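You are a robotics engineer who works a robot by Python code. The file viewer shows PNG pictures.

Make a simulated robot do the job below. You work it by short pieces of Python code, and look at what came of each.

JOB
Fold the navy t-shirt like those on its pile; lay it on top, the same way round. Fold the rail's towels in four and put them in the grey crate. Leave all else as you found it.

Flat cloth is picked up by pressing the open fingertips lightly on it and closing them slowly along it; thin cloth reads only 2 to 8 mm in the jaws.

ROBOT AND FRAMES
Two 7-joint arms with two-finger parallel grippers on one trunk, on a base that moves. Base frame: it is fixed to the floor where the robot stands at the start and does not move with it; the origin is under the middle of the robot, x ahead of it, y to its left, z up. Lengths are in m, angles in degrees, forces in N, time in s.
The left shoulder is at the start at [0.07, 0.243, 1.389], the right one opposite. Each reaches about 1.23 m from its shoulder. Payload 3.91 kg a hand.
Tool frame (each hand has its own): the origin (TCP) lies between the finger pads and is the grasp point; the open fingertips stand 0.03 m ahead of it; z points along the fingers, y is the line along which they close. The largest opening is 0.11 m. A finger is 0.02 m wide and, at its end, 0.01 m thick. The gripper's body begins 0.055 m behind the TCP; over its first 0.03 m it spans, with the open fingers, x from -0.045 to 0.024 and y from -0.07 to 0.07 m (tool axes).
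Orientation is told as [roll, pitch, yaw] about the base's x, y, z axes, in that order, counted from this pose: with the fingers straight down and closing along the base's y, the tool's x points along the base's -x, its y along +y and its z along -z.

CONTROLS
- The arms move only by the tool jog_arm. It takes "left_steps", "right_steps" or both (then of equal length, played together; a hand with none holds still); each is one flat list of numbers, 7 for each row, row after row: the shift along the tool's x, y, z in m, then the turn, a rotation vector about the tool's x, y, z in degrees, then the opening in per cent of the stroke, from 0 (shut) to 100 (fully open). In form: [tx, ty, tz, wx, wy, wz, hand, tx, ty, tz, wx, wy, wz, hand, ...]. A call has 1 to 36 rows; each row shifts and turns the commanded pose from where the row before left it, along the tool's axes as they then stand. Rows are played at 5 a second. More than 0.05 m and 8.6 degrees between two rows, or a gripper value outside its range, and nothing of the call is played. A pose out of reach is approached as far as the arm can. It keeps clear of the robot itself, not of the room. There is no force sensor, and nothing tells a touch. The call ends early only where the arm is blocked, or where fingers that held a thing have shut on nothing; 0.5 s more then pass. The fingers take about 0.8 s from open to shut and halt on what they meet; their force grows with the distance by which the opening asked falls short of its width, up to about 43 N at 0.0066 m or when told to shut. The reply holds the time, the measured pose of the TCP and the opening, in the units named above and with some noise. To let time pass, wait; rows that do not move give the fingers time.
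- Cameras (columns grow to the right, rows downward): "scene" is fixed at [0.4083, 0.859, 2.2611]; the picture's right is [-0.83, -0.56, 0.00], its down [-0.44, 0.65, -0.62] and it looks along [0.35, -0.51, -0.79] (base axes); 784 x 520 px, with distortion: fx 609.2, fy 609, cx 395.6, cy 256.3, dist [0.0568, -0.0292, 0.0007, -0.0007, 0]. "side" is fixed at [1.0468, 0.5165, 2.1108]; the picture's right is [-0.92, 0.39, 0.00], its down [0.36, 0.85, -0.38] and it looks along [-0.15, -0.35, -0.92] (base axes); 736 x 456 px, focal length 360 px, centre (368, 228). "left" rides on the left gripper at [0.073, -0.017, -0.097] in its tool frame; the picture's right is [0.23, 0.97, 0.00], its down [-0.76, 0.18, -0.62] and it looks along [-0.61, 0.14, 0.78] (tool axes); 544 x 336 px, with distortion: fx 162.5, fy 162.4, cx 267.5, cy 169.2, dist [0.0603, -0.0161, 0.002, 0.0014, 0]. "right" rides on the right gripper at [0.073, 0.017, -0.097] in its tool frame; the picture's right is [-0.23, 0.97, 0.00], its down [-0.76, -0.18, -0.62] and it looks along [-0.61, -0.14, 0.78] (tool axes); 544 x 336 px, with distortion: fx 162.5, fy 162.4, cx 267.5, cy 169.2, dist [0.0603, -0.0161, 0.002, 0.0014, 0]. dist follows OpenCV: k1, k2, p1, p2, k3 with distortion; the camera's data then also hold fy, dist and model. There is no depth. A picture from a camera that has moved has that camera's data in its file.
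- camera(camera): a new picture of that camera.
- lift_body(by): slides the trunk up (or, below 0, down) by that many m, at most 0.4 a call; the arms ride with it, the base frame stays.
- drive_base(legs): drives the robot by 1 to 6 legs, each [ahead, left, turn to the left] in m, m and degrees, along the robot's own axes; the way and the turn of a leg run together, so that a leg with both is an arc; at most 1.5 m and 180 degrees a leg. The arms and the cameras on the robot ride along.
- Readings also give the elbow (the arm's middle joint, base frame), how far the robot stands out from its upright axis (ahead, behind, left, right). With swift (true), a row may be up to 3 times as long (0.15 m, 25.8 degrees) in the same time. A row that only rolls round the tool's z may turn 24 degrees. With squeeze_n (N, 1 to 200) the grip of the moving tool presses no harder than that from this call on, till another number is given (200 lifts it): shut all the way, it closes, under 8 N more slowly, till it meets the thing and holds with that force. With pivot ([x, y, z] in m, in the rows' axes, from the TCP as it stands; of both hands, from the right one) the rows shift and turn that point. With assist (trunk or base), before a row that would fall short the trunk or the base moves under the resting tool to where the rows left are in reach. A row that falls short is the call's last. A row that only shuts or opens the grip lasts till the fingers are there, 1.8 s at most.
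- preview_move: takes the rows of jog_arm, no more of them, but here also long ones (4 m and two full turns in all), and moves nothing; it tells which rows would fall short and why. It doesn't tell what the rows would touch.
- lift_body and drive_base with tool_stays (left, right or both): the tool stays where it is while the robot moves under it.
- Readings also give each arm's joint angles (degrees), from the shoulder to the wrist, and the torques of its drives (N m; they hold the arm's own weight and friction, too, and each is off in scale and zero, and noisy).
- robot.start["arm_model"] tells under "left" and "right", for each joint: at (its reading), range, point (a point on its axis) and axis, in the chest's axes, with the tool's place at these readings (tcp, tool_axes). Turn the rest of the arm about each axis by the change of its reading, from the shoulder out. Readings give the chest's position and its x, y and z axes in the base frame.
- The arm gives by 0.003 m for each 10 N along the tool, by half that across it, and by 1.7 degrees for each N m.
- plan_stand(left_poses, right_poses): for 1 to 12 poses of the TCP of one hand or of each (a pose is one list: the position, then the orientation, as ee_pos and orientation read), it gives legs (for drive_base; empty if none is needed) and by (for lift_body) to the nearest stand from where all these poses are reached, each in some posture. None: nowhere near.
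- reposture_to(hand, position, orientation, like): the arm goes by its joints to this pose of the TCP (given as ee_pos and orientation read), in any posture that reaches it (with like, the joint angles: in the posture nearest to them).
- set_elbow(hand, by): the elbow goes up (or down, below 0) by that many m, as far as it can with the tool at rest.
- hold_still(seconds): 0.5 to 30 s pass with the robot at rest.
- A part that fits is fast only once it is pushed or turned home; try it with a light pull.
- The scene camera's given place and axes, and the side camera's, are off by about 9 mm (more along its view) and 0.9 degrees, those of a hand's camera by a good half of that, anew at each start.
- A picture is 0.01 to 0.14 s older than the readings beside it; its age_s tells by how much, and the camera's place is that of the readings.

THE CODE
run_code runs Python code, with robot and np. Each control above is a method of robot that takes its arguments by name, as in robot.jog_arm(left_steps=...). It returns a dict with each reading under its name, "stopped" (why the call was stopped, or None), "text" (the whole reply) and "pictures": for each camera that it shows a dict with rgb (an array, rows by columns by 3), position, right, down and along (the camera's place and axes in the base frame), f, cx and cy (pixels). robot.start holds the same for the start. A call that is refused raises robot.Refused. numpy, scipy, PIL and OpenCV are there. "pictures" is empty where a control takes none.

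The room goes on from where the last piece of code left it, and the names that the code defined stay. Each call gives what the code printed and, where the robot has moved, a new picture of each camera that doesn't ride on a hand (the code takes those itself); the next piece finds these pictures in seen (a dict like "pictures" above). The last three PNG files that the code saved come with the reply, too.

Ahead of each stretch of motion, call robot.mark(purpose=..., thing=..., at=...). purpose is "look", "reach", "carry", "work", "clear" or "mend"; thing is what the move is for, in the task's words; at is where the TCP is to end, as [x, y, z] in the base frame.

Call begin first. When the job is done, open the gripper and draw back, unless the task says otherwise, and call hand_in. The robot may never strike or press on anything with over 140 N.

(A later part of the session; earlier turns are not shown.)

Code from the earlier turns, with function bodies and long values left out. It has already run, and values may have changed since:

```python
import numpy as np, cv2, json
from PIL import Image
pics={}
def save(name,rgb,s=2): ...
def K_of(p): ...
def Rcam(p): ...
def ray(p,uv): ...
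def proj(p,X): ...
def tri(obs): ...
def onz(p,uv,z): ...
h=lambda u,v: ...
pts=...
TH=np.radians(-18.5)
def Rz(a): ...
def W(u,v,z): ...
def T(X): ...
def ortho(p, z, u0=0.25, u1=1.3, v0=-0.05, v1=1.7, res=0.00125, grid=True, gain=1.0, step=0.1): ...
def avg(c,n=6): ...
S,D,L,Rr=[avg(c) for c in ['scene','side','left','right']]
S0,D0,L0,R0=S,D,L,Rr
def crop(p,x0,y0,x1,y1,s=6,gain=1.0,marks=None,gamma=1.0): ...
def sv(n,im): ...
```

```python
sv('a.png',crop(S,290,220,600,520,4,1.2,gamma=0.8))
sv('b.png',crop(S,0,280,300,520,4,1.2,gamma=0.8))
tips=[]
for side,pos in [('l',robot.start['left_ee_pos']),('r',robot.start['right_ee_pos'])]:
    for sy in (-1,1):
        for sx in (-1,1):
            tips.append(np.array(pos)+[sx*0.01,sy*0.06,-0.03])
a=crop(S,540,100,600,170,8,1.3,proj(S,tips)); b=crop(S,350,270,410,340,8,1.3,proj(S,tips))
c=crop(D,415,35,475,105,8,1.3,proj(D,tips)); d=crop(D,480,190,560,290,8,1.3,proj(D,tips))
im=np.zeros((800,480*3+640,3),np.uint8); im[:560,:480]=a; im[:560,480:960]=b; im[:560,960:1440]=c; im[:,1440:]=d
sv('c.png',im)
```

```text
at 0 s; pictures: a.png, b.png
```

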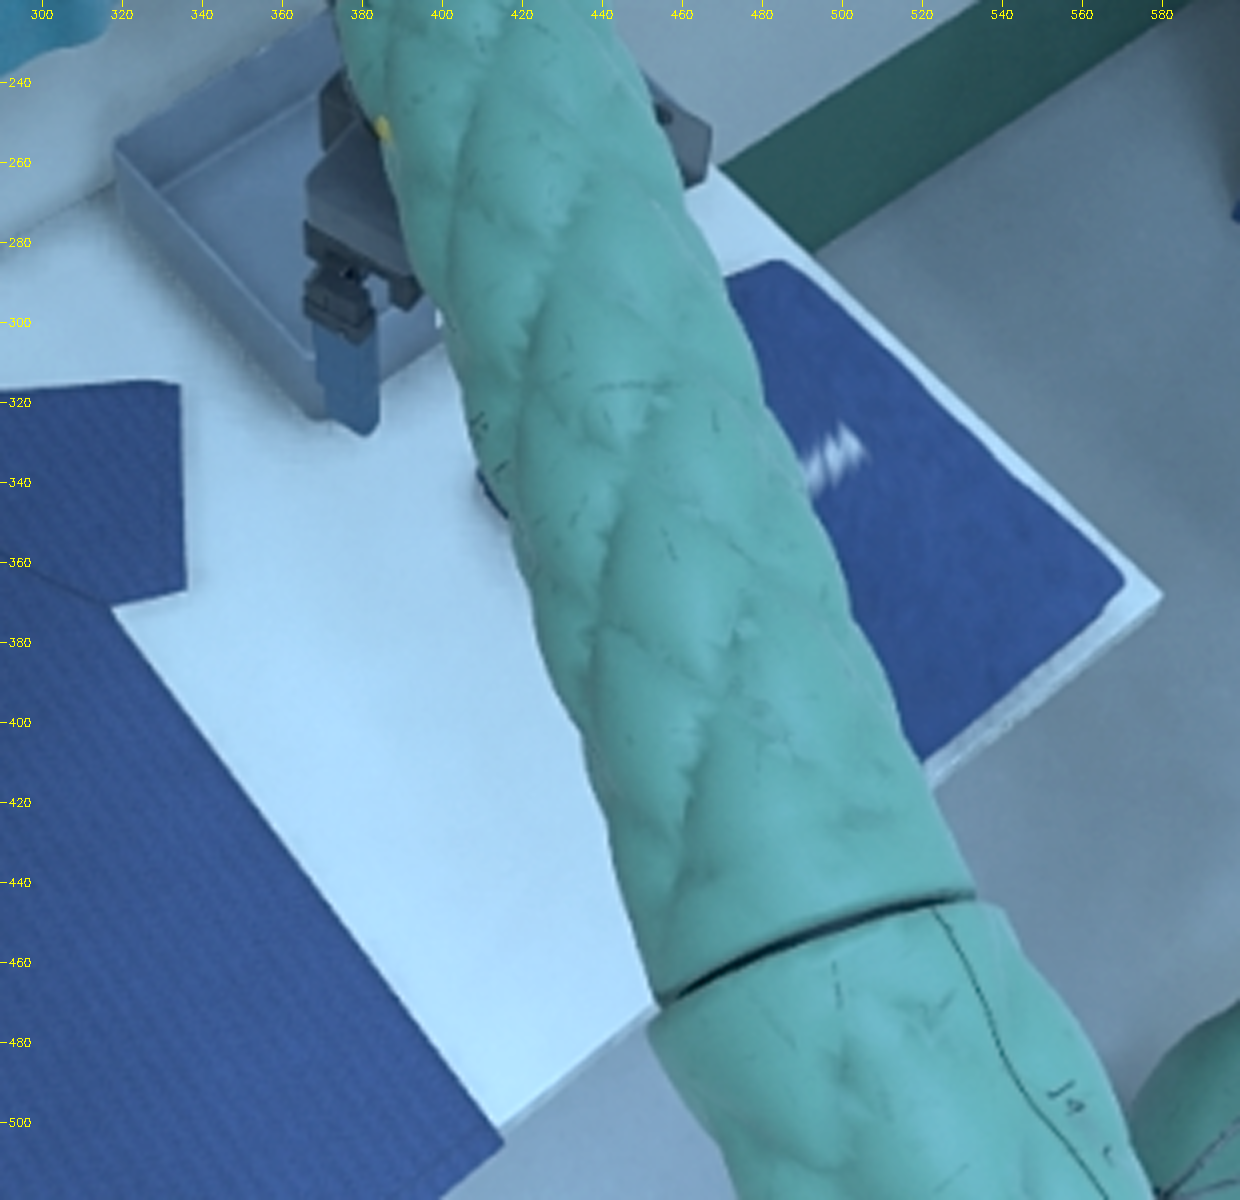

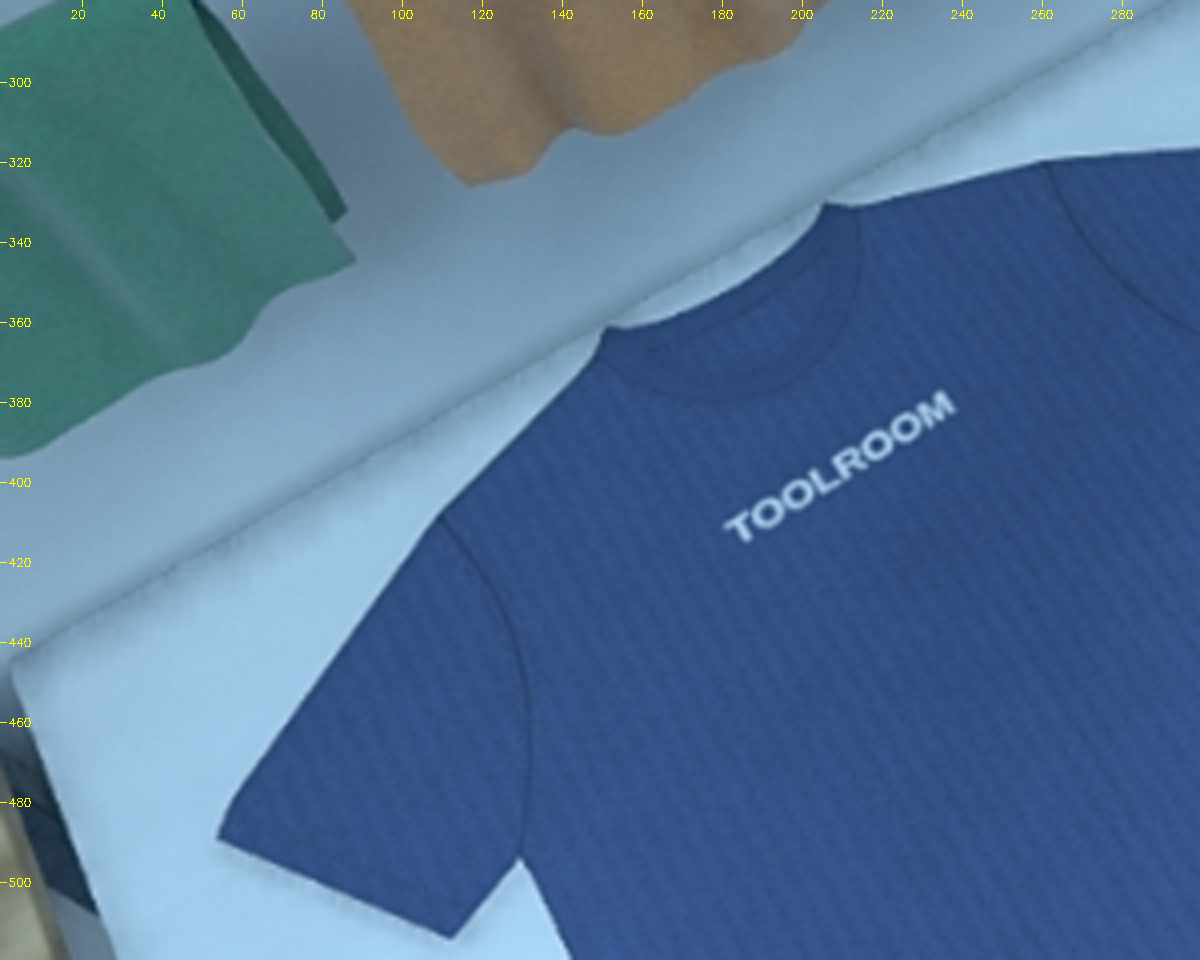

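View /workdir/runs/start0/c.png

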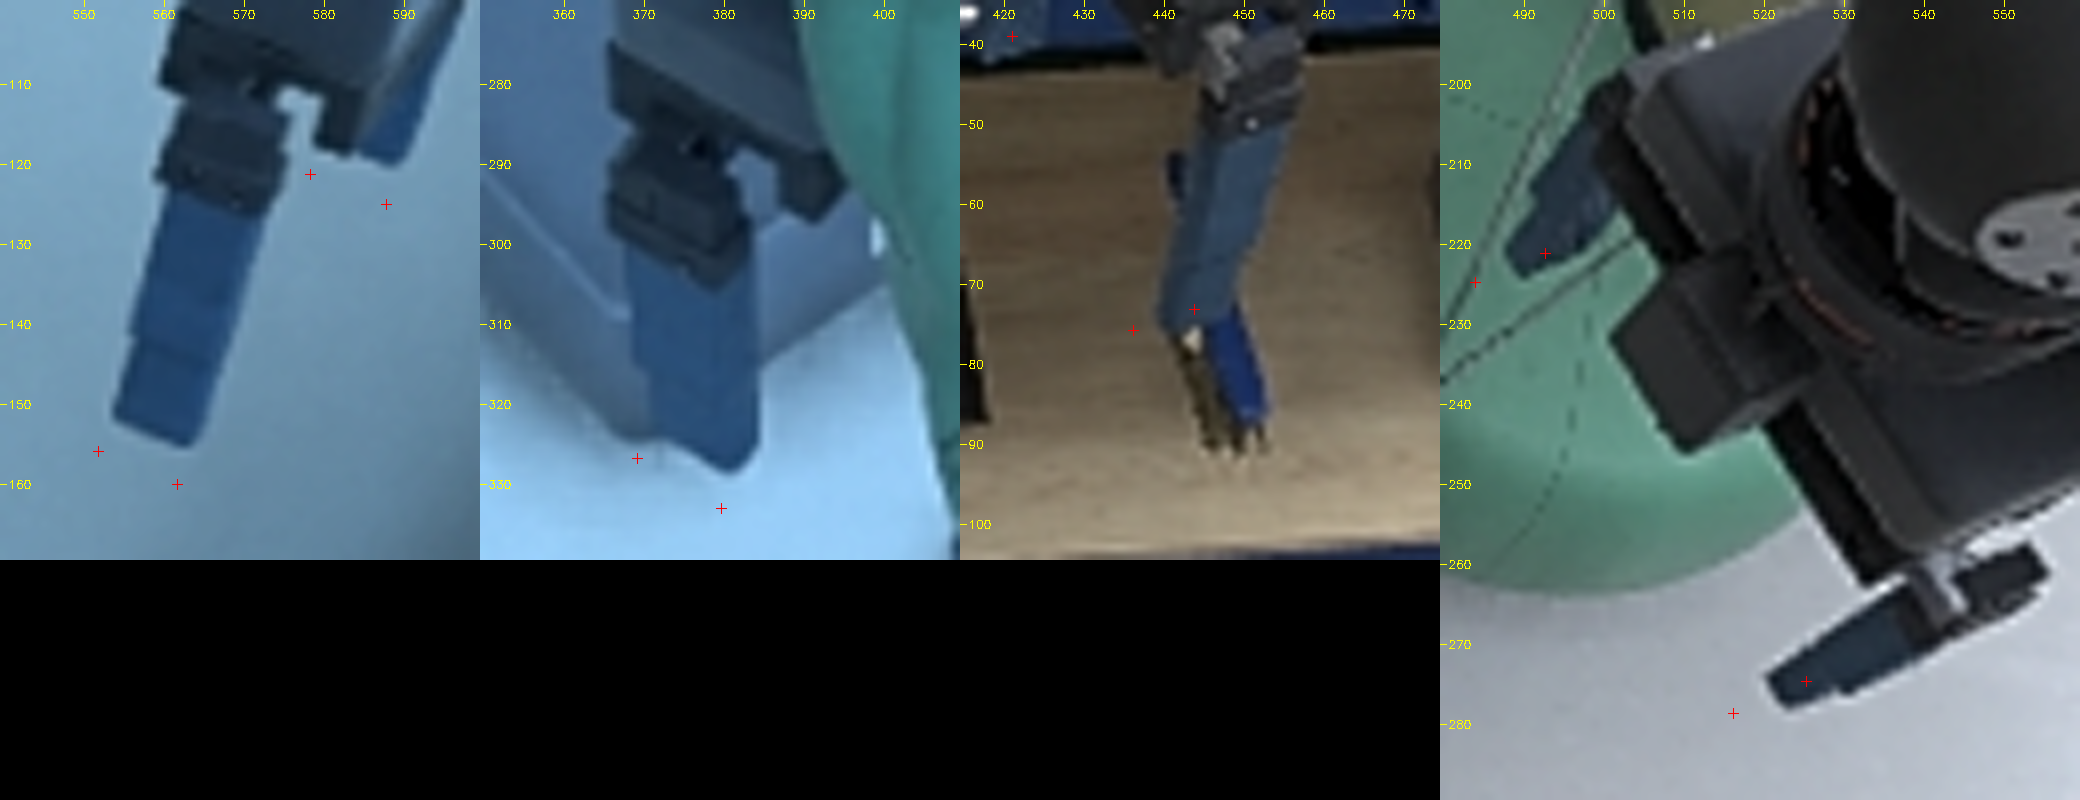

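```python
from scipy.spatial.transform import Rotation as Rot
from scipy.optimize import least_squares
R_DOWN=np.diag([-1.,1.,-1.])
def Rori(o): return Rot.from_euler('xyz',o,degrees=True).as_matrix()@R_DOWN
obs={
'slRt':{'S':(334.5,315.75),'D':(335.8,291.7),'L':(213.1,132.3)},
'slRb':{'S':(336.5,367),'D':(374.5,312.2),'L':(239.7,118.7),'R':(368.3,115.3)},
'apR':{'S':(317,371.5),'D':(370,326.3),'L':(246.9,127.1),'R':(375.9,120.5)},
'hemR':{'S':(415.75,505),'D':(487.5,316.7),'L':(302.1,29.3)},
'colR':{'S':(205.75,330),'L':(250.3,177.5)},
'colL':{'S':(151,361),'L':(271.3,187.1)},
'slLt':{'S':(53.75,489),'R':(484.9,151.3)},
'slLb':{'S':(112.5,514.25),'R':(492.9,126.7)},
'apL':{'S':(129.75,493.5),'R':(479.1,129.5)},
'tabFR':{'S':(580.25,368.25),'D':(457.3,180.3)},
'crFL':{'S':(318,256.25),'R':(325.3,170.1)},
'crNL':{'S':(366.5,309),'D':(356.7,268.7)},
'crNR':{'D':(348.2,185.5),'L':(104.1,71.1),'R':(265.7,126.9)},
'crFR':{'L':(106.1,124.9),'R':(263.7,166.5)},
'pcR':{'D':(369.8,207.7),'L':(139.1,56.1),'R':(282.9,104.7)},
'pcL':{'D':(373,242),'L':(183.5,80.9),'R':(313.7,106.9)},
'railRR':{'S':h(873,163),'D':h(586,200)},'railRL':{'S':h(699,246),'D':h(584,370)},
'railTR':{'S':h(655,268),'D':h(584,411)},'railTL':{'S':h(450,363),'D':h(584,633)},'railOR':{'S':h(396,390),'D':h(584,691)},
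}
lp=np.array(robot.start['left_ee_pos']); rp=np.array(robot.start['right_ee_pos'])
known=[('S',rp+[0,.063,-.03],(558.5,154)),('S',lp+[0,.063,-.03],(376.5,326.5)),
('D',lp+[.01,.06,-.03],(521.5,276.3)),('D',lp+[.01,-.06,-.03],(489,222.3)),('D',rp+[0,.063,-.03],(443.5,75.3))]
C0={'S':S0,'D':D0,'L':L0,'R':R0}
def corr(p,d):
    q=dict(p); R=Rcam(p); q['position']=np.array(p['position'])+R.T@d[:3]
    R2=Rot.from_rotvec(d[3:]).as_matrix()@R; q['right'],q['down'],q['along']=R2; return q
names=list(obs); X0=np.array([tri([(C0[c],uv) for c,uv in obs[n].items()])[0] for n in names])
flat=['slRt','slRb','apR','hemR','colR','colL','slLt','slLb','apL']
def res(x):
    cs={c:corr(C0[c],x[6*i:6*i+6]) for i,c in enumerate('SDLR')}
    X=x[25:].reshape(-1,3); zt=x[24]; r=[]
    for n,P in zip(names,X):
        for c,uv in obs[n].items(): r+=list((proj(cs[c],P)[0]-uv)/(1.5 if n.startswith('rail') else 0.8 if n[:2] in('cr','pc') else 0.4))
        if n in flat: r.append((P[2]-zt-0.003)/0.001)
        if n=='tabFR': r.append((P[2]-zt)/0.001)
    for c,P,uv in known: r+=list((proj(cs[c],P)[0]-uv)/1.0)
    for i,c in enumerate('SDLR'):
        k=1 if c in 'SD' else 0.55
        r+=list(x[6*i:6*i+3]/(k*np.array([.005,.005,.008])))+list(x[6*i+3:6*i+6]/(k*np.radians(.55)))
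    return np.array(r)
x0=np.r_[np.zeros(24),0.86,X0.ravel()]
sol=least_squares(res,x0,x_scale='jac')
print(sol.cost,len(sol.fun)-len(x0))
cov=np.linalg.inv(sol.jac.T@sol.jac); print('zt',sol.x[24],np.sqrt(cov[24,24]))
CORR={c:sol.x[6*i:6*i+6] for i,c in enumerate(['scene','side','left','right'])}
for c,d in CORR.items(): print(c,d[:3],np.degrees(d[3:]))
for n,P in zip(names,sol.x[25:].reshape(-1,3)): print(n,T(P))
S,D,L,Rr=[corr(p,CORR[c]) for p,c in zip([S0,D0,L0,R0],['scene','side','left','right'])]
zt=sol.x[24]
for nm,uv in [('hemL',h(781,213)),('tabNL',h(828,261))]: print(nm,T(onz(L,uv,zt)))
print('tab far left',T(onz(S,(2,445.75),zt)),'tab front at hem',T(onz(D,(483.5,316.5),zt)))
for uv in [(459,198),(465,178),(495,175.5),(495,263.5),(473,256)]: print('base',T(onz(D,uv,0.15)))
```

```text
15.259856600608842 58
zt 0.8211755576155373 0.005356492903589948
scene [-0.0042  0.0013 -0.0011] [0.3866 0.0163 0.1109]
side [-0.0054  0.0001 -0.0063] [ 0.1705  0.3919 -0.2889]
left [-0.0014 -0.0007  0.    ] [ 0.2058  0.2011 -0.0883]
right [0.0012 0.0006 0.0045] [0.0763 0.4854 0.1437]
slRt [0.9383 0.5328 0.8243]
slRb [0.8045 0.6161 0.824 ]
apR [0.8247 0.6634 0.8239]
hemR [0.41   0.6652 0.8243]
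colR [1.112  0.8346 0.824 ]
colL [1.113  0.989  0.8241]
slLt [0.9389 1.2922 0.8248]
slLb [0.8062 1.209  0.8244]
apL [0.8262 1.1619 0.8237]
tabFR [0.4186 0.1114 0.8212]
crFL [1.0863 0.4826 0.9021]
crNL [0.8553 0.4786 0.9105]
crNR [0.8675 0.1416 0.9013]
crFR [1.0978 0.1473 0.9   ]
pcR [0.7854 0.2066 0.8331]
pcL [0.7868 0.3534 0.8206]
railRR [0.9733 0.1805 1.4199]
railRL [0.9764 0.4164 1.4182]
railTR [0.9764 0.4697 1.4181]
railTL [0.9757 0.7053 1.4223]
railOR [0.9763 0.7597 1.4203]
hemL [0.4104 1.1629 0.8212]
tabNL [0.4235 1.3617 0.8212]
tab far left [1.1162 1.3551 0.8212] tab front at hem [0.4231 0.6628 0.8212]
base [ 0.2142 -0.1344  0.15  ]
base [ 0.152  -0.2697  0.15  ]
base [-0.0383 -0.2712  0.15  ]
base [0.0853 0.2938 0.15  ]
base [0.2006 0.2393 0.15  ]
at 0 s; pictures: none, as the robot has not moved
```

```python
import shutil
ZT=0.821
a=ortho(D,0.84,0.38,0.86,0.05,0.55,0.0008,step=0.05,gain=1.2); b=ortho(Rr,0.84,0.38,0.86,0.05,0.55,0.0008,step=0.05,gain=1.2)
sv('a.png',np.hstack([a,b]))
AM=robot.start['arm_model']
def fk(side,q,chest_p,chest_R):
    m=AM[side]; R=np.eye(3); t=np.zeros(3); pts=[]
    for i in range(7):
        ax=np.array(m['axis'][i]); ax=ax/np.linalg.norm(ax); p=np.array(m['point'][i])
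        pts.append(R@p+t)
        Ri=Rot.from_rotvec(ax*np.radians(q[i]-m['at'][i])).as_matrix()
        t=R@(p-Ri@p)+t; R=R@Ri
    tcp=R@np.array(m['tcp'])+t; Rt=R@np.array(m['tool_axes']).T
    return chest_p+chest_R@tcp,chest_R@Rt,[chest_p+chest_R@p for p in pts]
def Rt(roll=0,pitch=0,yaw=0): return Rot.from_euler('xyz',[roll,pitch,yaw],degrees=True).as_matrix()@R_DOWN   # in table frame
def ik(side,p,R,q0,chest_p,chest_R=np.eye(3),wq=0.0003):
    rg=np.array(AM[side]['range'])
    def f(q):
        P,RR,_=fk(side,q,chest_p,chest_R)
        return np.r_[(P-p)*10,Rot.from_matrix(RR@R.T).as_rotvec()*2,(q-q0)*wq]
    s=least_squares(f,np.clip(q0,rg[:,0]+3.1,rg[:,1]-3.1),bounds=(rg[:,0]+3,rg[:,1]-3))
    P,RR,pts=fk(side,s.x,chest_p,chest_R)
    return s.x,np.linalg.norm(P-p),pts
def chain(side,poses,chest,q=None):
    q=np.array(AM[side]['at']) if q is None else q
    for tip,R in poses:
        q,e,pts=ik(side,np.array(tip)-0.03*R[:,2],R,q,np.array(chest))
        print(side,np.array(tip),'err %.3f'%e,q.round(0),'elbow',pts[3].round(2))
    return q
for chest in [(0.06,0.85,1.39)]:
    chain('left',[((0.9,1.0,1.1),Rt(0,-20,0)),((1.05,0.773,ZT),Rt(0,-35,0)),((1.04,1.02,ZT+.24),Rt(0,-45,0)),((1.05,0.773,ZT),Rt(-30,-35,0)),((1.05,1.053,ZT),Rt(0,-35,0)),((1.04,0.8,ZT+.24),Rt(0,-45,0)),((1.05,1.053,ZT),Rt(30,-35,0)),((0.76,1.02,ZT),Rt(0,0,-90)),((0.76,0.6,ZT+.38),Rt(0,0,-90))],chest)
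    chain('right',[((0.55,0.7,1.1),Rt(0,0,0)),((0.44,0.773,ZT),Rt(0,0,0)),((0.45,0.93,ZT+.15),Rt(0,0,0)),((0.44,0.773,ZT),Rt(-30,0,0)),((0.44,1.053,ZT),Rt(0,0,0)),((0.44,1.053,ZT),Rt(30,0,0)),((0.76,0.8,ZT),Rt(0,0,90)),((0.76,0.38,ZT+.38),Rt(0,0,90))],chest)
```

```text
left [0.9 1.  1.1] err 0.000 [ 104.   37. -118.  101.   78.  -60.   69.] elbow [0.56 1.39 1.48]
left [1.05  0.773 0.821] err 0.000 [  78.    4. -121.   57.   56.  -43.   82.] elbow [0.65 1.09 1.27]
left [1.04  1.02  1.061] err 0.000 [  97.   33. -120.   90.   45.  -46.   85.] elbow [0.59 1.36 1.43]
left [1.05  0.773 0.821] err 0.000 [  72.   14. -109.   58.   79.  -17.   45.] elbow [0.62 1.18 1.22]
left [1.05  1.053 0.821] err 0.000 [  76.   29. -113.   70.   49.  -39.   71.] elbow [0.59 1.32 1.26]
left [1.04  0.8   1.061] err 0.000 [  88.   17. -107.   81.   44.  -60.   85.] elbow [0.65 1.21 1.37]
left [1.05  1.053 0.821] err 0.000 [  76.   17. -117.   61.   44.  -68.   80.] elbow [0.63 1.22 1.25]
left [0.76  1.02  0.821] err 0.000 [  81.   37. -118.   99.   77.  -58.  -23.] elbow [0.56 1.39 1.31]
left [0.76  0.6   1.201] err 0.000 [100.   3. -99.  87. 101. -82.  -8.] elbow [0.65 1.08 1.48]
right [0.55 0.7  1.1 ] err 0.000 [  99.   49. -110.  137.  -96.   77.  -92.] elbow [0.49 0.22 1.44]
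right [0.44  0.773 0.821] err 0.000 [  70.   35. -120.  130. -131.   72.  -74.] elbow [0.54 0.32 1.22]
right [0.45  0.93  0.971] err 0.000 [  77.   18. -107.  130. -112.   82.  -65.] elbow [0.63 0.47 1.27]
right [0.44  0.773 0.821] err 0.000 [  73.   18. -125.  122. -114.   94.  -66.] elbow [0.61 0.47 1.22]
right [0.44  1.053 0.821] err 0.000 [  66.    4. -112.  111. -121.   78.  -66.] elbow [0.61 0.6  1.17]
right [0.44  1.053 0.821] err 0.000 [  59.   18. -109.  118. -141.   53.  -68.] elbow [0.56 0.47 1.11]
right [0.76  0.8   0.821] err 0.011 [  97.   13. -144.  100. -106.   37. -169.] elbow [0.65 0.5  1.43]
right [0.76  0.38  1.201] err 0.065 [ 131.   60. -144.  123. -113.   67. -169.] elbow [0.36 0.15 1.56]
at 0 s; pictures: a.png
```

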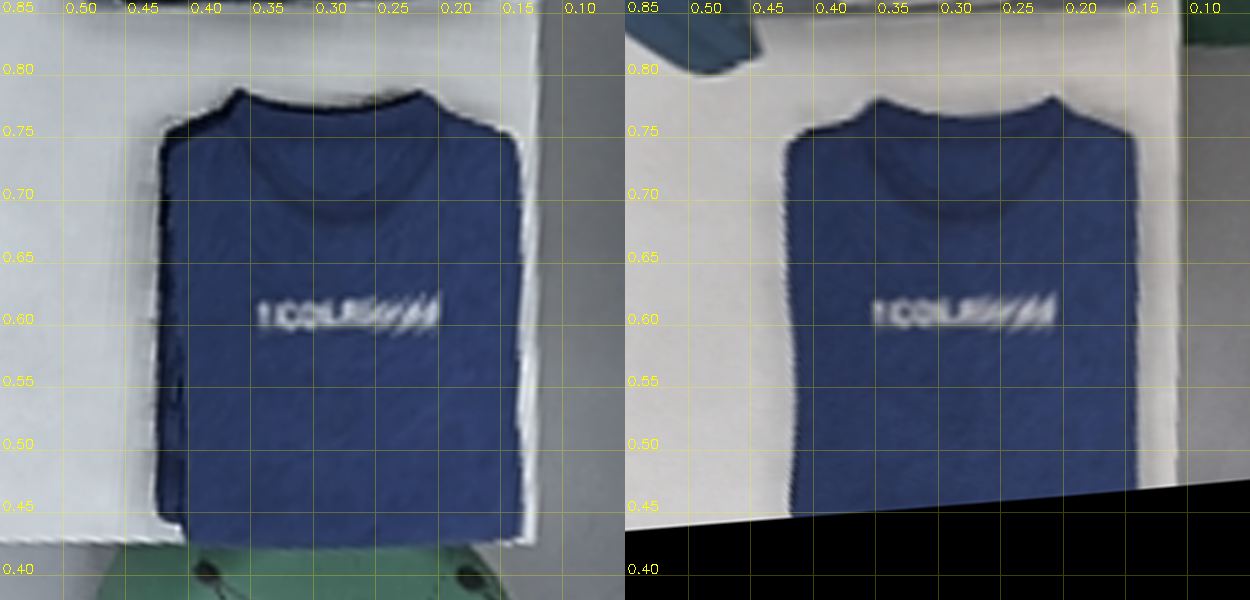

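```python
ST={'r':robot.start}
def upd(r):
    ST['r']=r
    if r.get('stopped'): print('STOPPED:',r['stopped'])
    return r
def cur(side,r=None):
    r=r or ST['r']
    return T(r[side+'_ee_pos']),Rz(TH).T@Rori(r[side+'_orientation'])
def tipof(side,r=None):
    p,R=cur(side,r); return p+0.03*R[:,2]
def eul(R): return Rot.from_matrix(R@R_DOWN.T).as_euler('xyz',degrees=True)
def show(r=None):
    r=r or ST['r']
    for s in ('left','right'):
        p,R=cur(s,r)
        print(s,'tip',tipof(s,r),'eul',eul(R).round(1),'grip',r[s+'_grip_width'],'q',r[s+'_joint angles'],'tq',r[s+'_joint torques'],'elbow',T(r[s+'_elbow']).round(2))
    b=r['robot x, y, heading']; print('t',r['time_s'],'base',T([b[0],b[1],0])[:2],b[2]-np.degrees(TH),'chest',T(r['chest position']))
def leg_to(u,v,hd=0.0):
    b=ST['r']['robot x, y, heading']; a0=np.radians(b[2]); th=TH+np.radians(hd)-a0
    d=(Rz(-a0)@(W(u,v,0)-np.array([b[0],b[1],0])))[:2]
    V=np.eye(2) if abs(th)<1e-4 else np.array([[np.sin(th),-(1-np.cos(th))],[1-np.cos(th),np.sin(th)]])/th
    al=np.linalg.solve(V,d); return [float(al[0]),float(al[1]),float(np.degrees(th))]
def mark(purpose,thing,tip_table):
    robot.mark(purpose=purpose,thing=thing,at=[round(float(x),3) for x in W(*tip_table)])
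def cam(c,n=4):
    return corr(avg(c,n),CORR[c])
leg=leg_to(0.04,0.85); print(leg)
mark('reach','navy t-shirt',(0.44,0.773,0.85))
r=upd(robot.drive_base(legs=[leg])); print(r['text']); show()
L1,R1=avg('left'),avg('right')
sv('hands.png',cv2.resize(np.vstack([L1['rgb'],R1['rgb']]),None,fx=2,fy=2,interpolation=cv2.INTER_CUBIC))
```

```text
[0.1772834829547241, 0.8394039060107701, -18.7]
time_s: 6.3
left_ee_pos: [1.1139, 0.9523, 1.4775]
left_orientation: [-0.1, 0.1, -18.5]
left_grip_width: 0.11
left_joint angles: [135.5, 59.4, -117.6, 102.6, 113.7, -97.4, 39.3]
left_joint torques: [36.22, -24.01, 17.81, -7.93, 0.25, 0.09, -0.06]
left_elbow: [0.808, 1.353, 1.594]
right_ee_pos: [0.8877, 0.5165, 1.5033]
right_orientation: [-0.2, 0.1, -18.6]
right_grip_width: 0.11
right_joint angles: [122.6, 37.8, -94.0, 110.6, -60.7, 95.9, -106.6]
right_joint torques: [39.16, -10.08, 17.43, -8.43, -0.33, -0.1, 0.33]
right_elbow: [0.562, 0.132, 1.629]
trunk travel left (down, up): [-0.834, 0.106]
robot x, y, heading: [0.3099, 0.7898, -18.5]
stands out: [0.77, 0.27, 0.79, 0.62]
chest position: [0.321, 0.7908, 1.3882]
chest axes: [[0.9479, -0.3184, -0.0089], [0.3184, 0.9479, -0.0025], [0.0092, -0.0005, 1.0]]
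left tip [0.7541 1.2565 1.4475] eul [-0.1  0.1 -0. ] grip 0.11 q [135.5, 59.4, -117.6, 102.6, 113.7, -97.4, 39.3] tq [36.22, -24.01, 17.81, -7.93, 0.25, 0.09, -0.06] elbow [0.34 1.54 1.59]
right tip [0.6779 0.7714 1.4733] eul [-0.2  0.1 -0.1] grip 0.11 q [122.6, 37.8, -94.0, 110.6, -60.7, 95.9, -106.6] tq [39.16, -10.08, 17.43, -8.43, -0.33, -0.1, 0.33] elbow [0.49 0.3  1.63]
t 6.3 base [0.0433 0.8473] 0.0 chest [0.0535 0.8518 1.3882]
at 6 s; pictures: scene, side, hands.png
```

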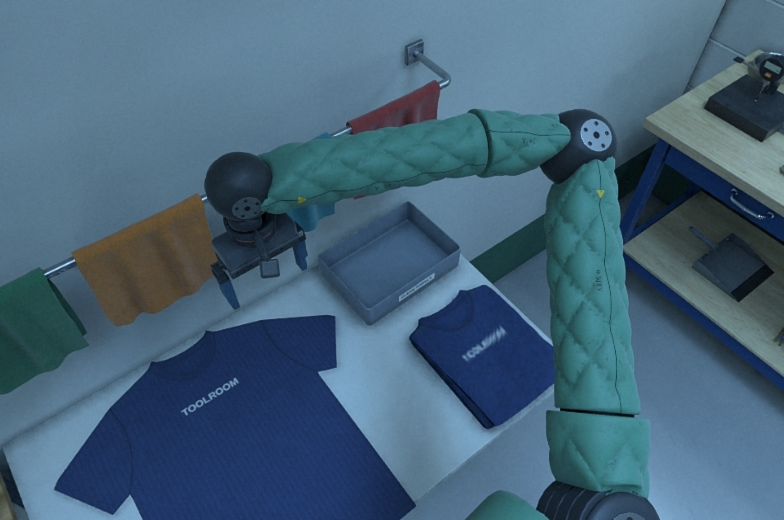

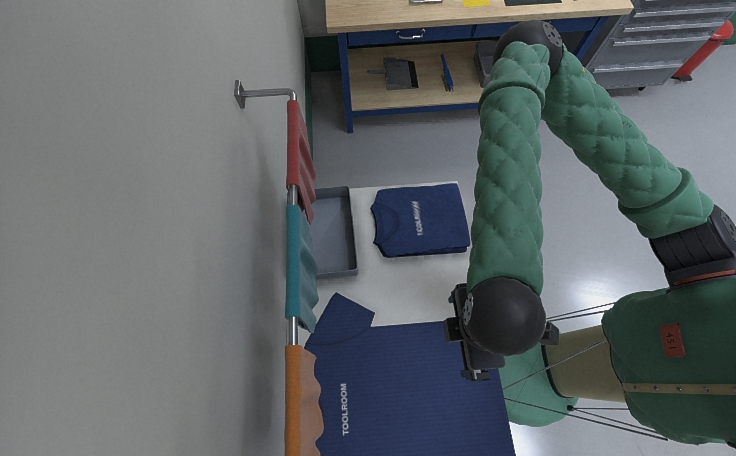

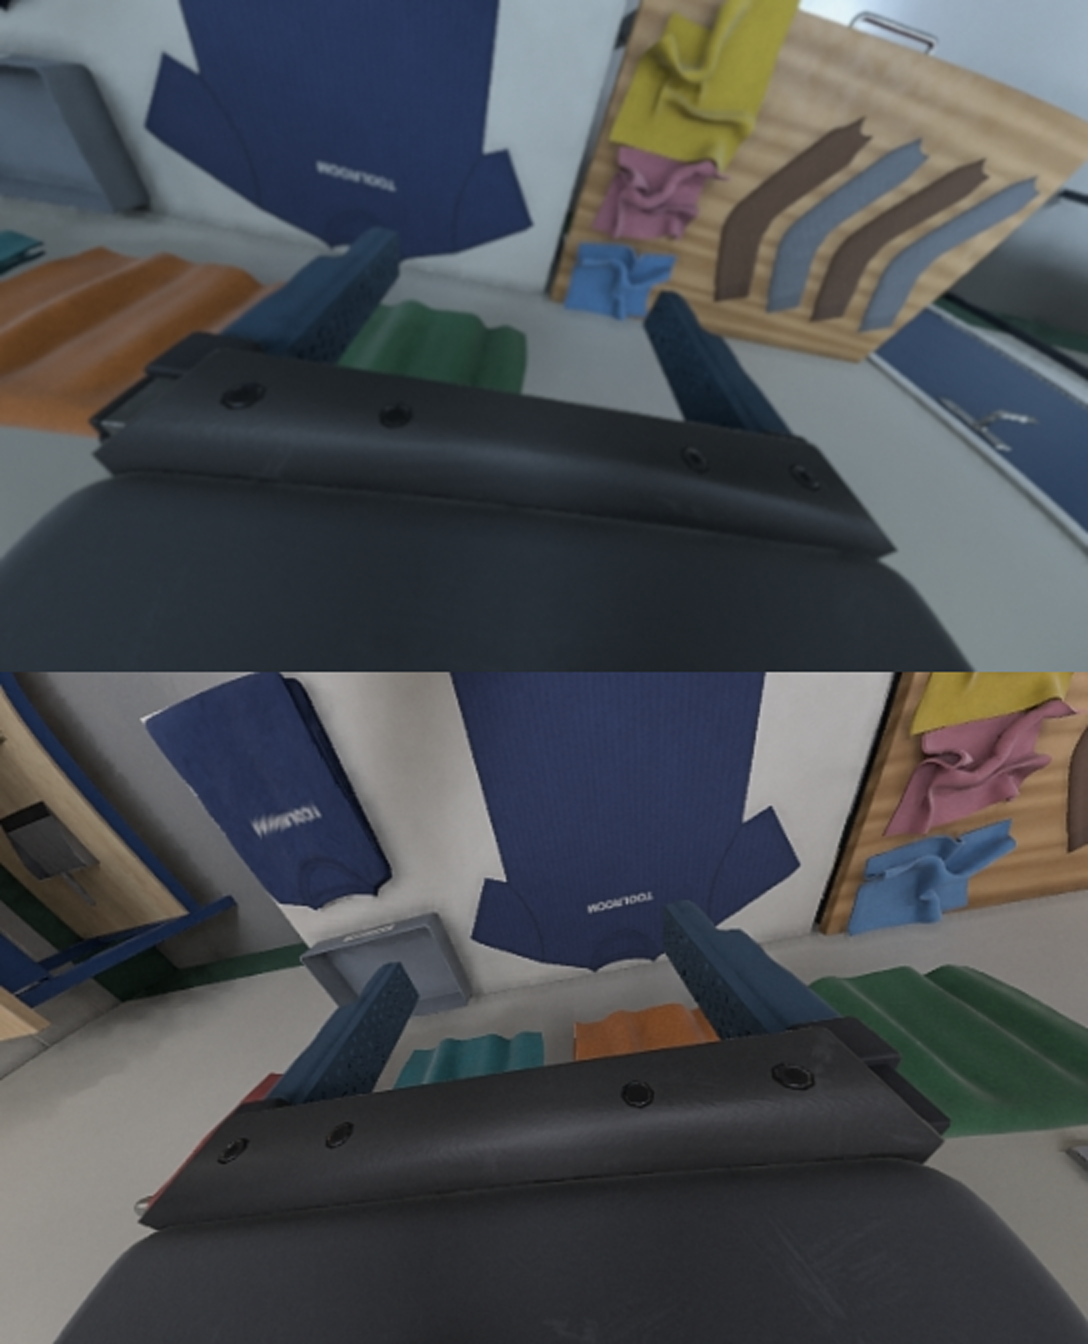

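```python
S1=avg('scene',6); D1=avg('side',6)
sv('a.png',crop(L1,60,10,290,140,6,1.0,gamma=0.75))
sv('b.png',crop(R1,140,50,410,180,5,1.0,gamma=0.75))
sv('c.png',crop(S1,300,190,570,440,5,1.2,gamma=0.8))
```

```text
at 6 s; pictures: a.png, b.png, c.png
```

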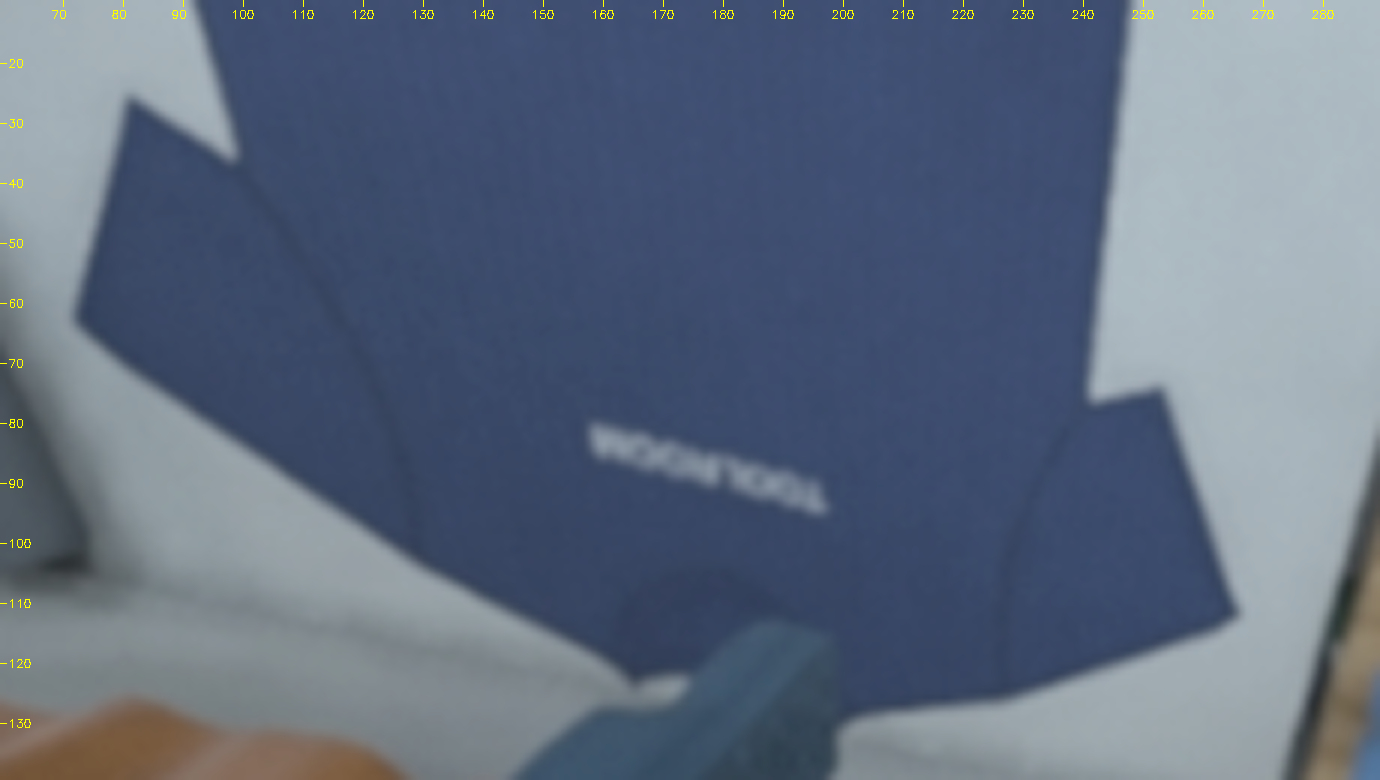

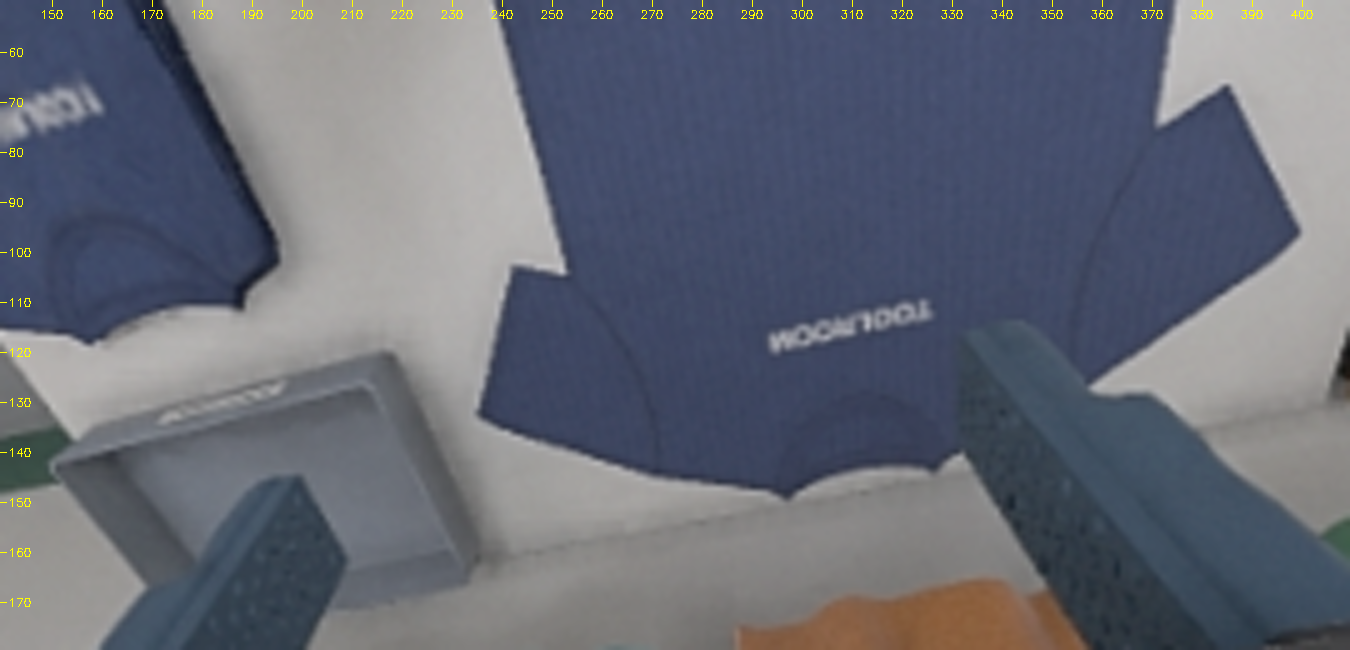

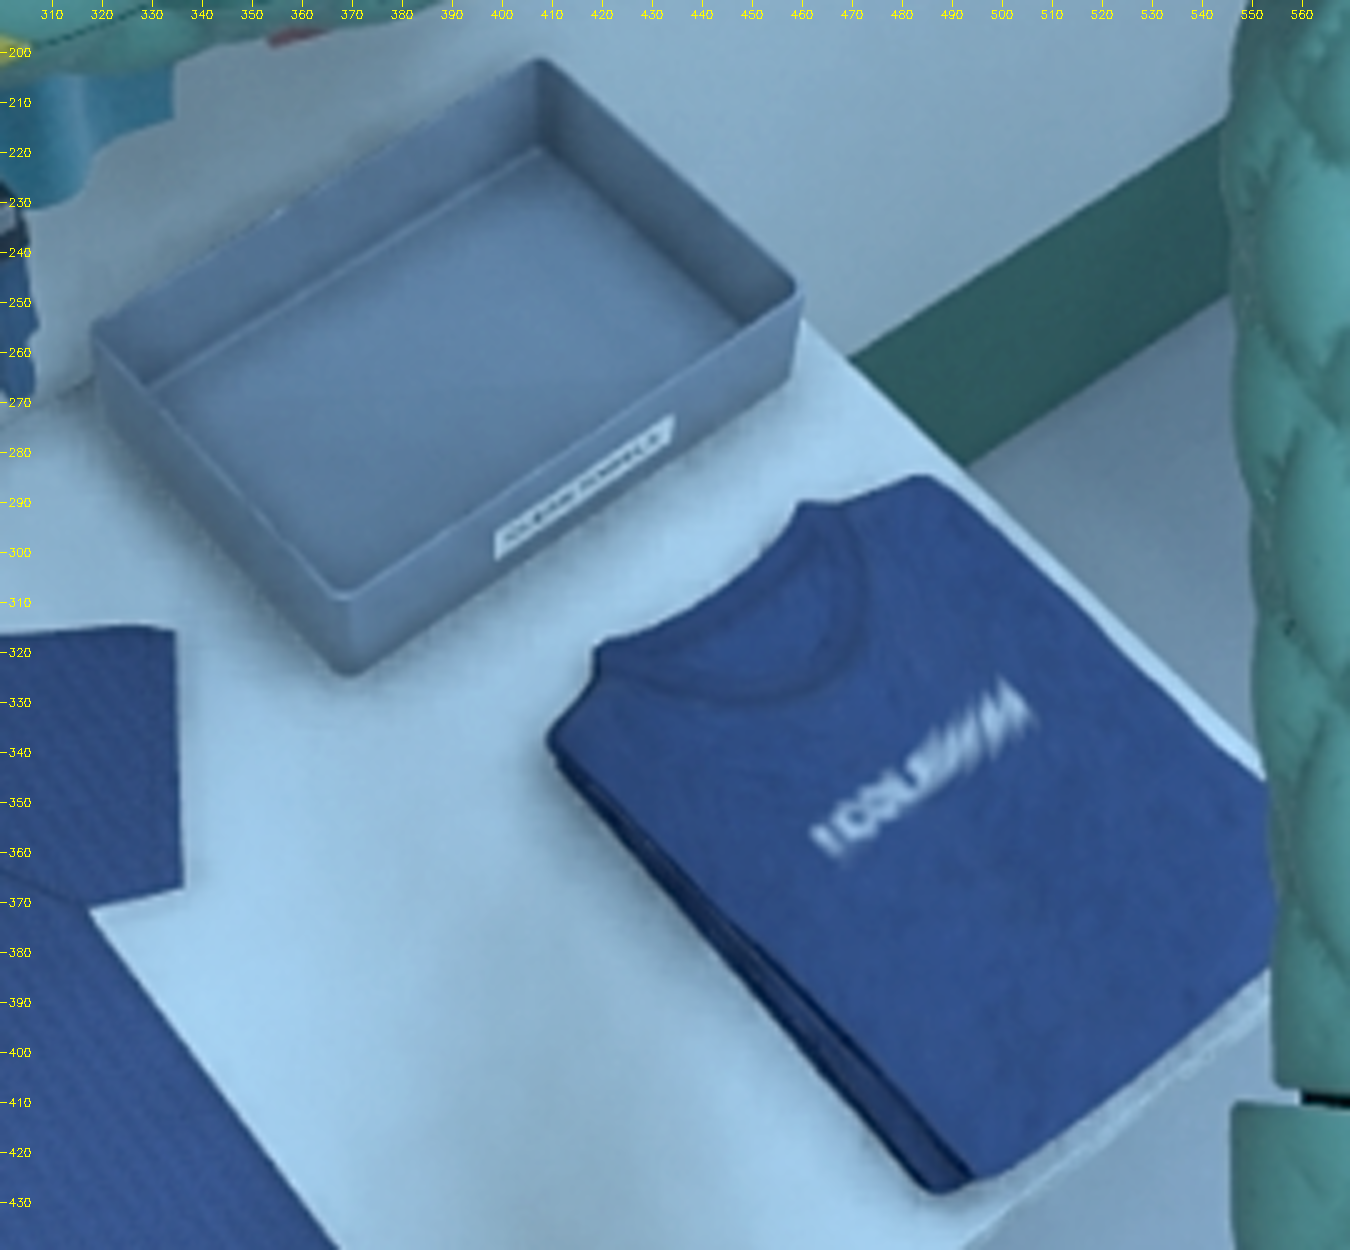

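```python
def cc(x0,y0,s): return lambda X,Y:(x0+X/s-0.5,y0+Y/s-0.5)
a=cc(60,10,6); b=cc(140,50,5); c=cc(300,190,5)
for n,uv in {'slRb':a(128,94),'slRt':a(73,322),'apR':a(240,167),'apL':a(1087,406),'slLb':a(1164,386),'slLt':a(1241,616),'colR':a(634,689)}.items(): obs[n]['L1']=uv
for n,uv in {'slRb':b(512,264),'slRt':b(477,416),'apR':b(568,276),'apL':b(1155,129),'slLb':b(1228,84),'slLt':b(1302,235),'colR':b(787,500),'colL':b(936,473),'crNR':b(48,468),'crNL':b(374,384),'pcR':b(92,346)}.items(): obs[n]['R1']=uv
obs['crNR']['S']=c(802,290); obs['crFR']['S']=c(541,57); obs['crNL']['S']=c(343,597); obs['crFL']['S']=c(92,330)
obs['pcR']['S']=c(800,501); obs['pcL']['S']=c(601,641); obs['pcL'].pop('L',None); obs['pcL'].pop('R',None); obs['pcL']['D']=(374.3,241.5)
VIEWS={'S':(S0,0),'D':(D0,1),'L':(L0,2),'R':(R0,3),'L1':(L1,2),'R1':(R1,3)}
def BA():
    names=list(obs); X0=np.array([tri([(VIEWS[c][0],uv) for c,uv in obs[n].items()])[0] for n in names])
    def res(x):
        cs={c:corr(p,x[6*i:6*i+6]) for c,(p,i) in VIEWS.items()}
        X=x[25:].reshape(-1,3); zt=x[24]; r=[]
        for n,P in zip(names,X):
            for c,uv in obs[n].items(): r+=list((proj(cs[c],P)[0]-uv)/(1.5 if n.startswith('rail') else 0.8 if n[:2] in('cr','pc') else 0.4))
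            if n in flat: r.append((P[2]-zt-0.003)/0.001)
            if n=='tabFR': r.append((P[2]-zt)/0.001)
        for c,P,uv in known: r+=list((proj(cs[c],P)[0]-uv)/1.0)
        for i in range(4):
            k=1 if i<2 else 0.55
            r+=list(x[6*i:6*i+3]/(k*np.array([.005,.005,.008])))+list(x[6*i+3:6*i+6]/(k*np.radians(.55)))
        return np.array(r)
    x0=np.r_[np.zeros(24),0.83,X0.ravel()]
    sol=least_squares(res,x0,x_scale='jac')
    print(sol.cost,len(sol.fun)-len(x0))
    cov=np.linalg.inv(sol.jac.T@sol.jac); print('zt',sol.x[24],np.sqrt(cov[24,24]))
    for i,c in enumerate(['scene','side','left','right']): CORR[c]=sol.x[6*i:6*i+6]; print(c,CORR[c][:3],np.degrees(CORR[c][3:]))
    for n,P in zip(names,sol.x[25:].reshape(-1,3)): print(n,T(P))
    return sol.x[24]
ZT=BA()
S,D,L,Rr=[corr(p,CORR[c]) for p,c in zip([S0,D0,L0,R0],['scene','side','left','right'])]
L1c,R1c=corr(L1,CORR['left']),corr(R1,CORR['right'])
for k,o in {'red bot L':[(S,h(709,397)),(D,h(622,447))],'teal bot L':[(S,h(493,515)),(D,h(626,666)),(R1c,h(543,1033-672))],'or bot R':[(S,h(444,547)),(R1c,b(735,628))]}.items():
    X,e=tri(o); print(k,T(X),e)
for nm,uv in [('hemL',h(781,213)),('tabNL',h(828,261))]: print(nm,T(onz(L,uv,ZT)))
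print('tab far left',T(onz(S,(2,445.75),ZT)),'tab front at hem',T(onz(D,(483.5,316.5),ZT)))
sv('a.png',ortho(S,ZT+.003,0.75,1.2,0.5,1.35,0.0007,step=0.05,gain=1.3))
```

```text
26.185465612393447 98
zt 0.819161544317665 0.002462401572780673
scene [-0.007   0.0013  0.0012] [ 0.3945 -0.1675  0.1442]
side [-0.0048  0.0016 -0.0047] [ 0.019  0.401 -0.328]
left [-0.0006 -0.0004  0.0005] [0.0075 0.3417 0.144 ]
right [0.0023 0.0011 0.0056] [0.0915 0.5829 0.318 ]
slRt [0.9374 0.53   0.8223]
slRb [0.8037 0.6135 0.8224]
apR [0.8248 0.6612 0.8215]
hemR [0.4096 0.6626 0.8222]
colR [1.1109 0.8314 0.822 ]
colL [1.1115 0.9861 0.8222]
slLt [0.9389 1.2888 0.8227]
slLb [0.8056 1.2057 0.8224]
apL [0.8262 1.1585 0.8217]
tabFR [0.4177 0.1082 0.8193]
crFL [1.0844 0.4801 0.9049]
crNL [0.8552 0.4727 0.9024]
crNR [0.866  0.1411 0.9048]
crFR [1.0983 0.1468 0.902 ]
pcR [0.785  0.2057 0.8389]
pcL [0.782  0.3531 0.8383]
railRR [0.9726 0.1792 1.4191]
railRL [0.9758 0.4152 1.417 ]
railTR [0.9758 0.4685 1.4167]
railTL [0.9752 0.7041 1.4208]
railOR [0.9758 0.7584 1.4187]
red bot L [0.9675 0.4188 1.1993] [0.0008, 0.0008]
teal bot L [0.9693 0.7112 1.1949] [0.003, 0.0006, 0.0023]
or bot R [0.9945 0.7642 1.1533] [0.0001, 0.0001]
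hemL [0.4092 1.1584 0.8192]
tabNL [0.422  1.3557 0.8192]
tab far left [1.1152 1.3511 0.8192] tab front at hem [0.4226 0.6603 0.8192]
at 6 s; pictures: a.png
```

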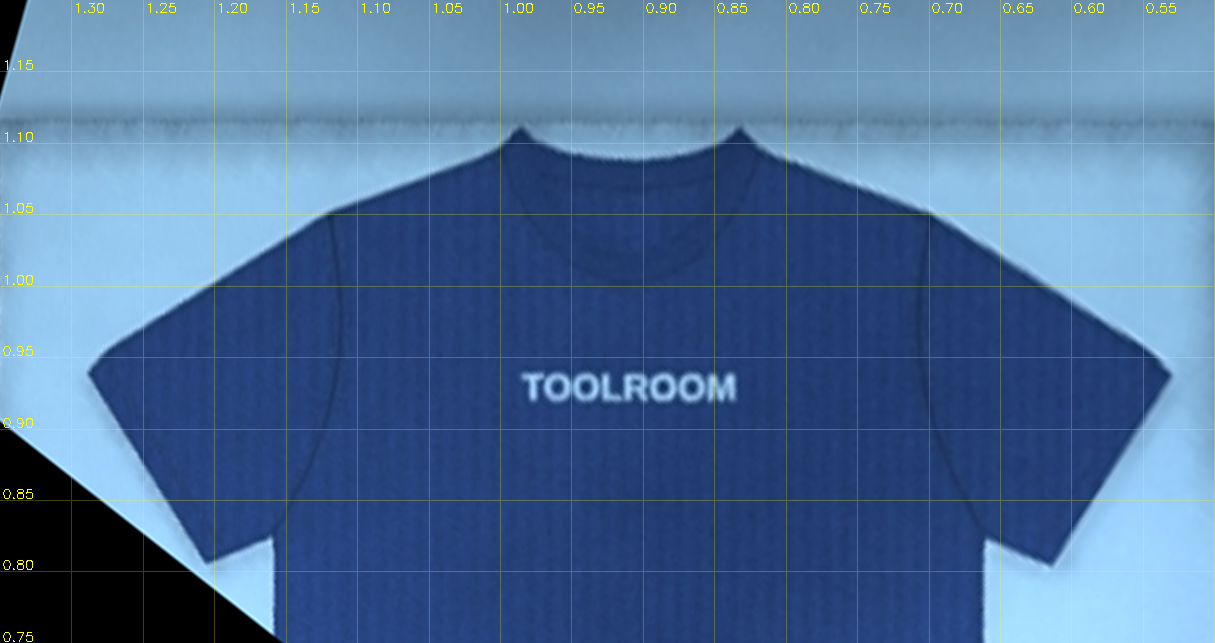

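```python
def orthov(p,u,z0=1.05,z1=1.5,v0=0.1,v1=1.5,res=0.001,gain=1.0,step=0.05):
    zs=np.arange(z1,z0,-res); vs=np.arange(v1,v0,-res)
    V,Z=np.meshgrid(vs,zs)
    X=np.stack([np.full(V.size,u),V.ravel(),Z.ravel()],1)@Rz(TH).T
    uv=proj(p,X).astype(np.float32)
    im=cv2.remap(p['rgb'],uv[:,0].reshape(V.shape),uv[:,1].reshape(V.shape),cv2.INTER_CUBIC)
    im=np.clip(im.astype(float)*gain,0,255).astype(np.uint8); ov=im.copy()
    for z in np.arange(np.ceil(z0/step)*step,z1,step):
        y=int(round((z1-z)/res)); cv2.line(ov,(0,y),(im.shape[1],y),(255,255,0),1)
    for v in np.arange(np.ceil(v0/step)*step,v1,step):
        x=int(round((v1-v)/res)); cv2.line(ov,(x,0),(x,im.shape[0]),(255,255,0),1)
    im=cv2.addWeighted(im,0.8,ov,0.2,0)
    for z in np.arange(np.ceil(z0/step)*step,z1,step):
        y=int(round((z1-z)/res)); cv2.putText(im,f'{z:.2f}',(2,y-2),0,0.4,(255,255,0),1)
    for v in np.arange(np.ceil(v0/step)*step,v1,step):
        x=int(round((v1-v)/res)); cv2.putText(im,f'{v:.2f}',(x+2,12),0,0.4,(255,255,0),1)
    return im
sv('a.png',np.vstack([orthov(p,0.965,gain=g) for p,g in [(S,1.4),(R1c,1.2),(L1c,1.2)]]))
sv('b.png',np.vstack([orthov(p,0.965,gain=g) for p,g in [(Rr,1.2),(L,1.2)]]))
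```

```text
at 6 s; pictures: a.png, b.png
```

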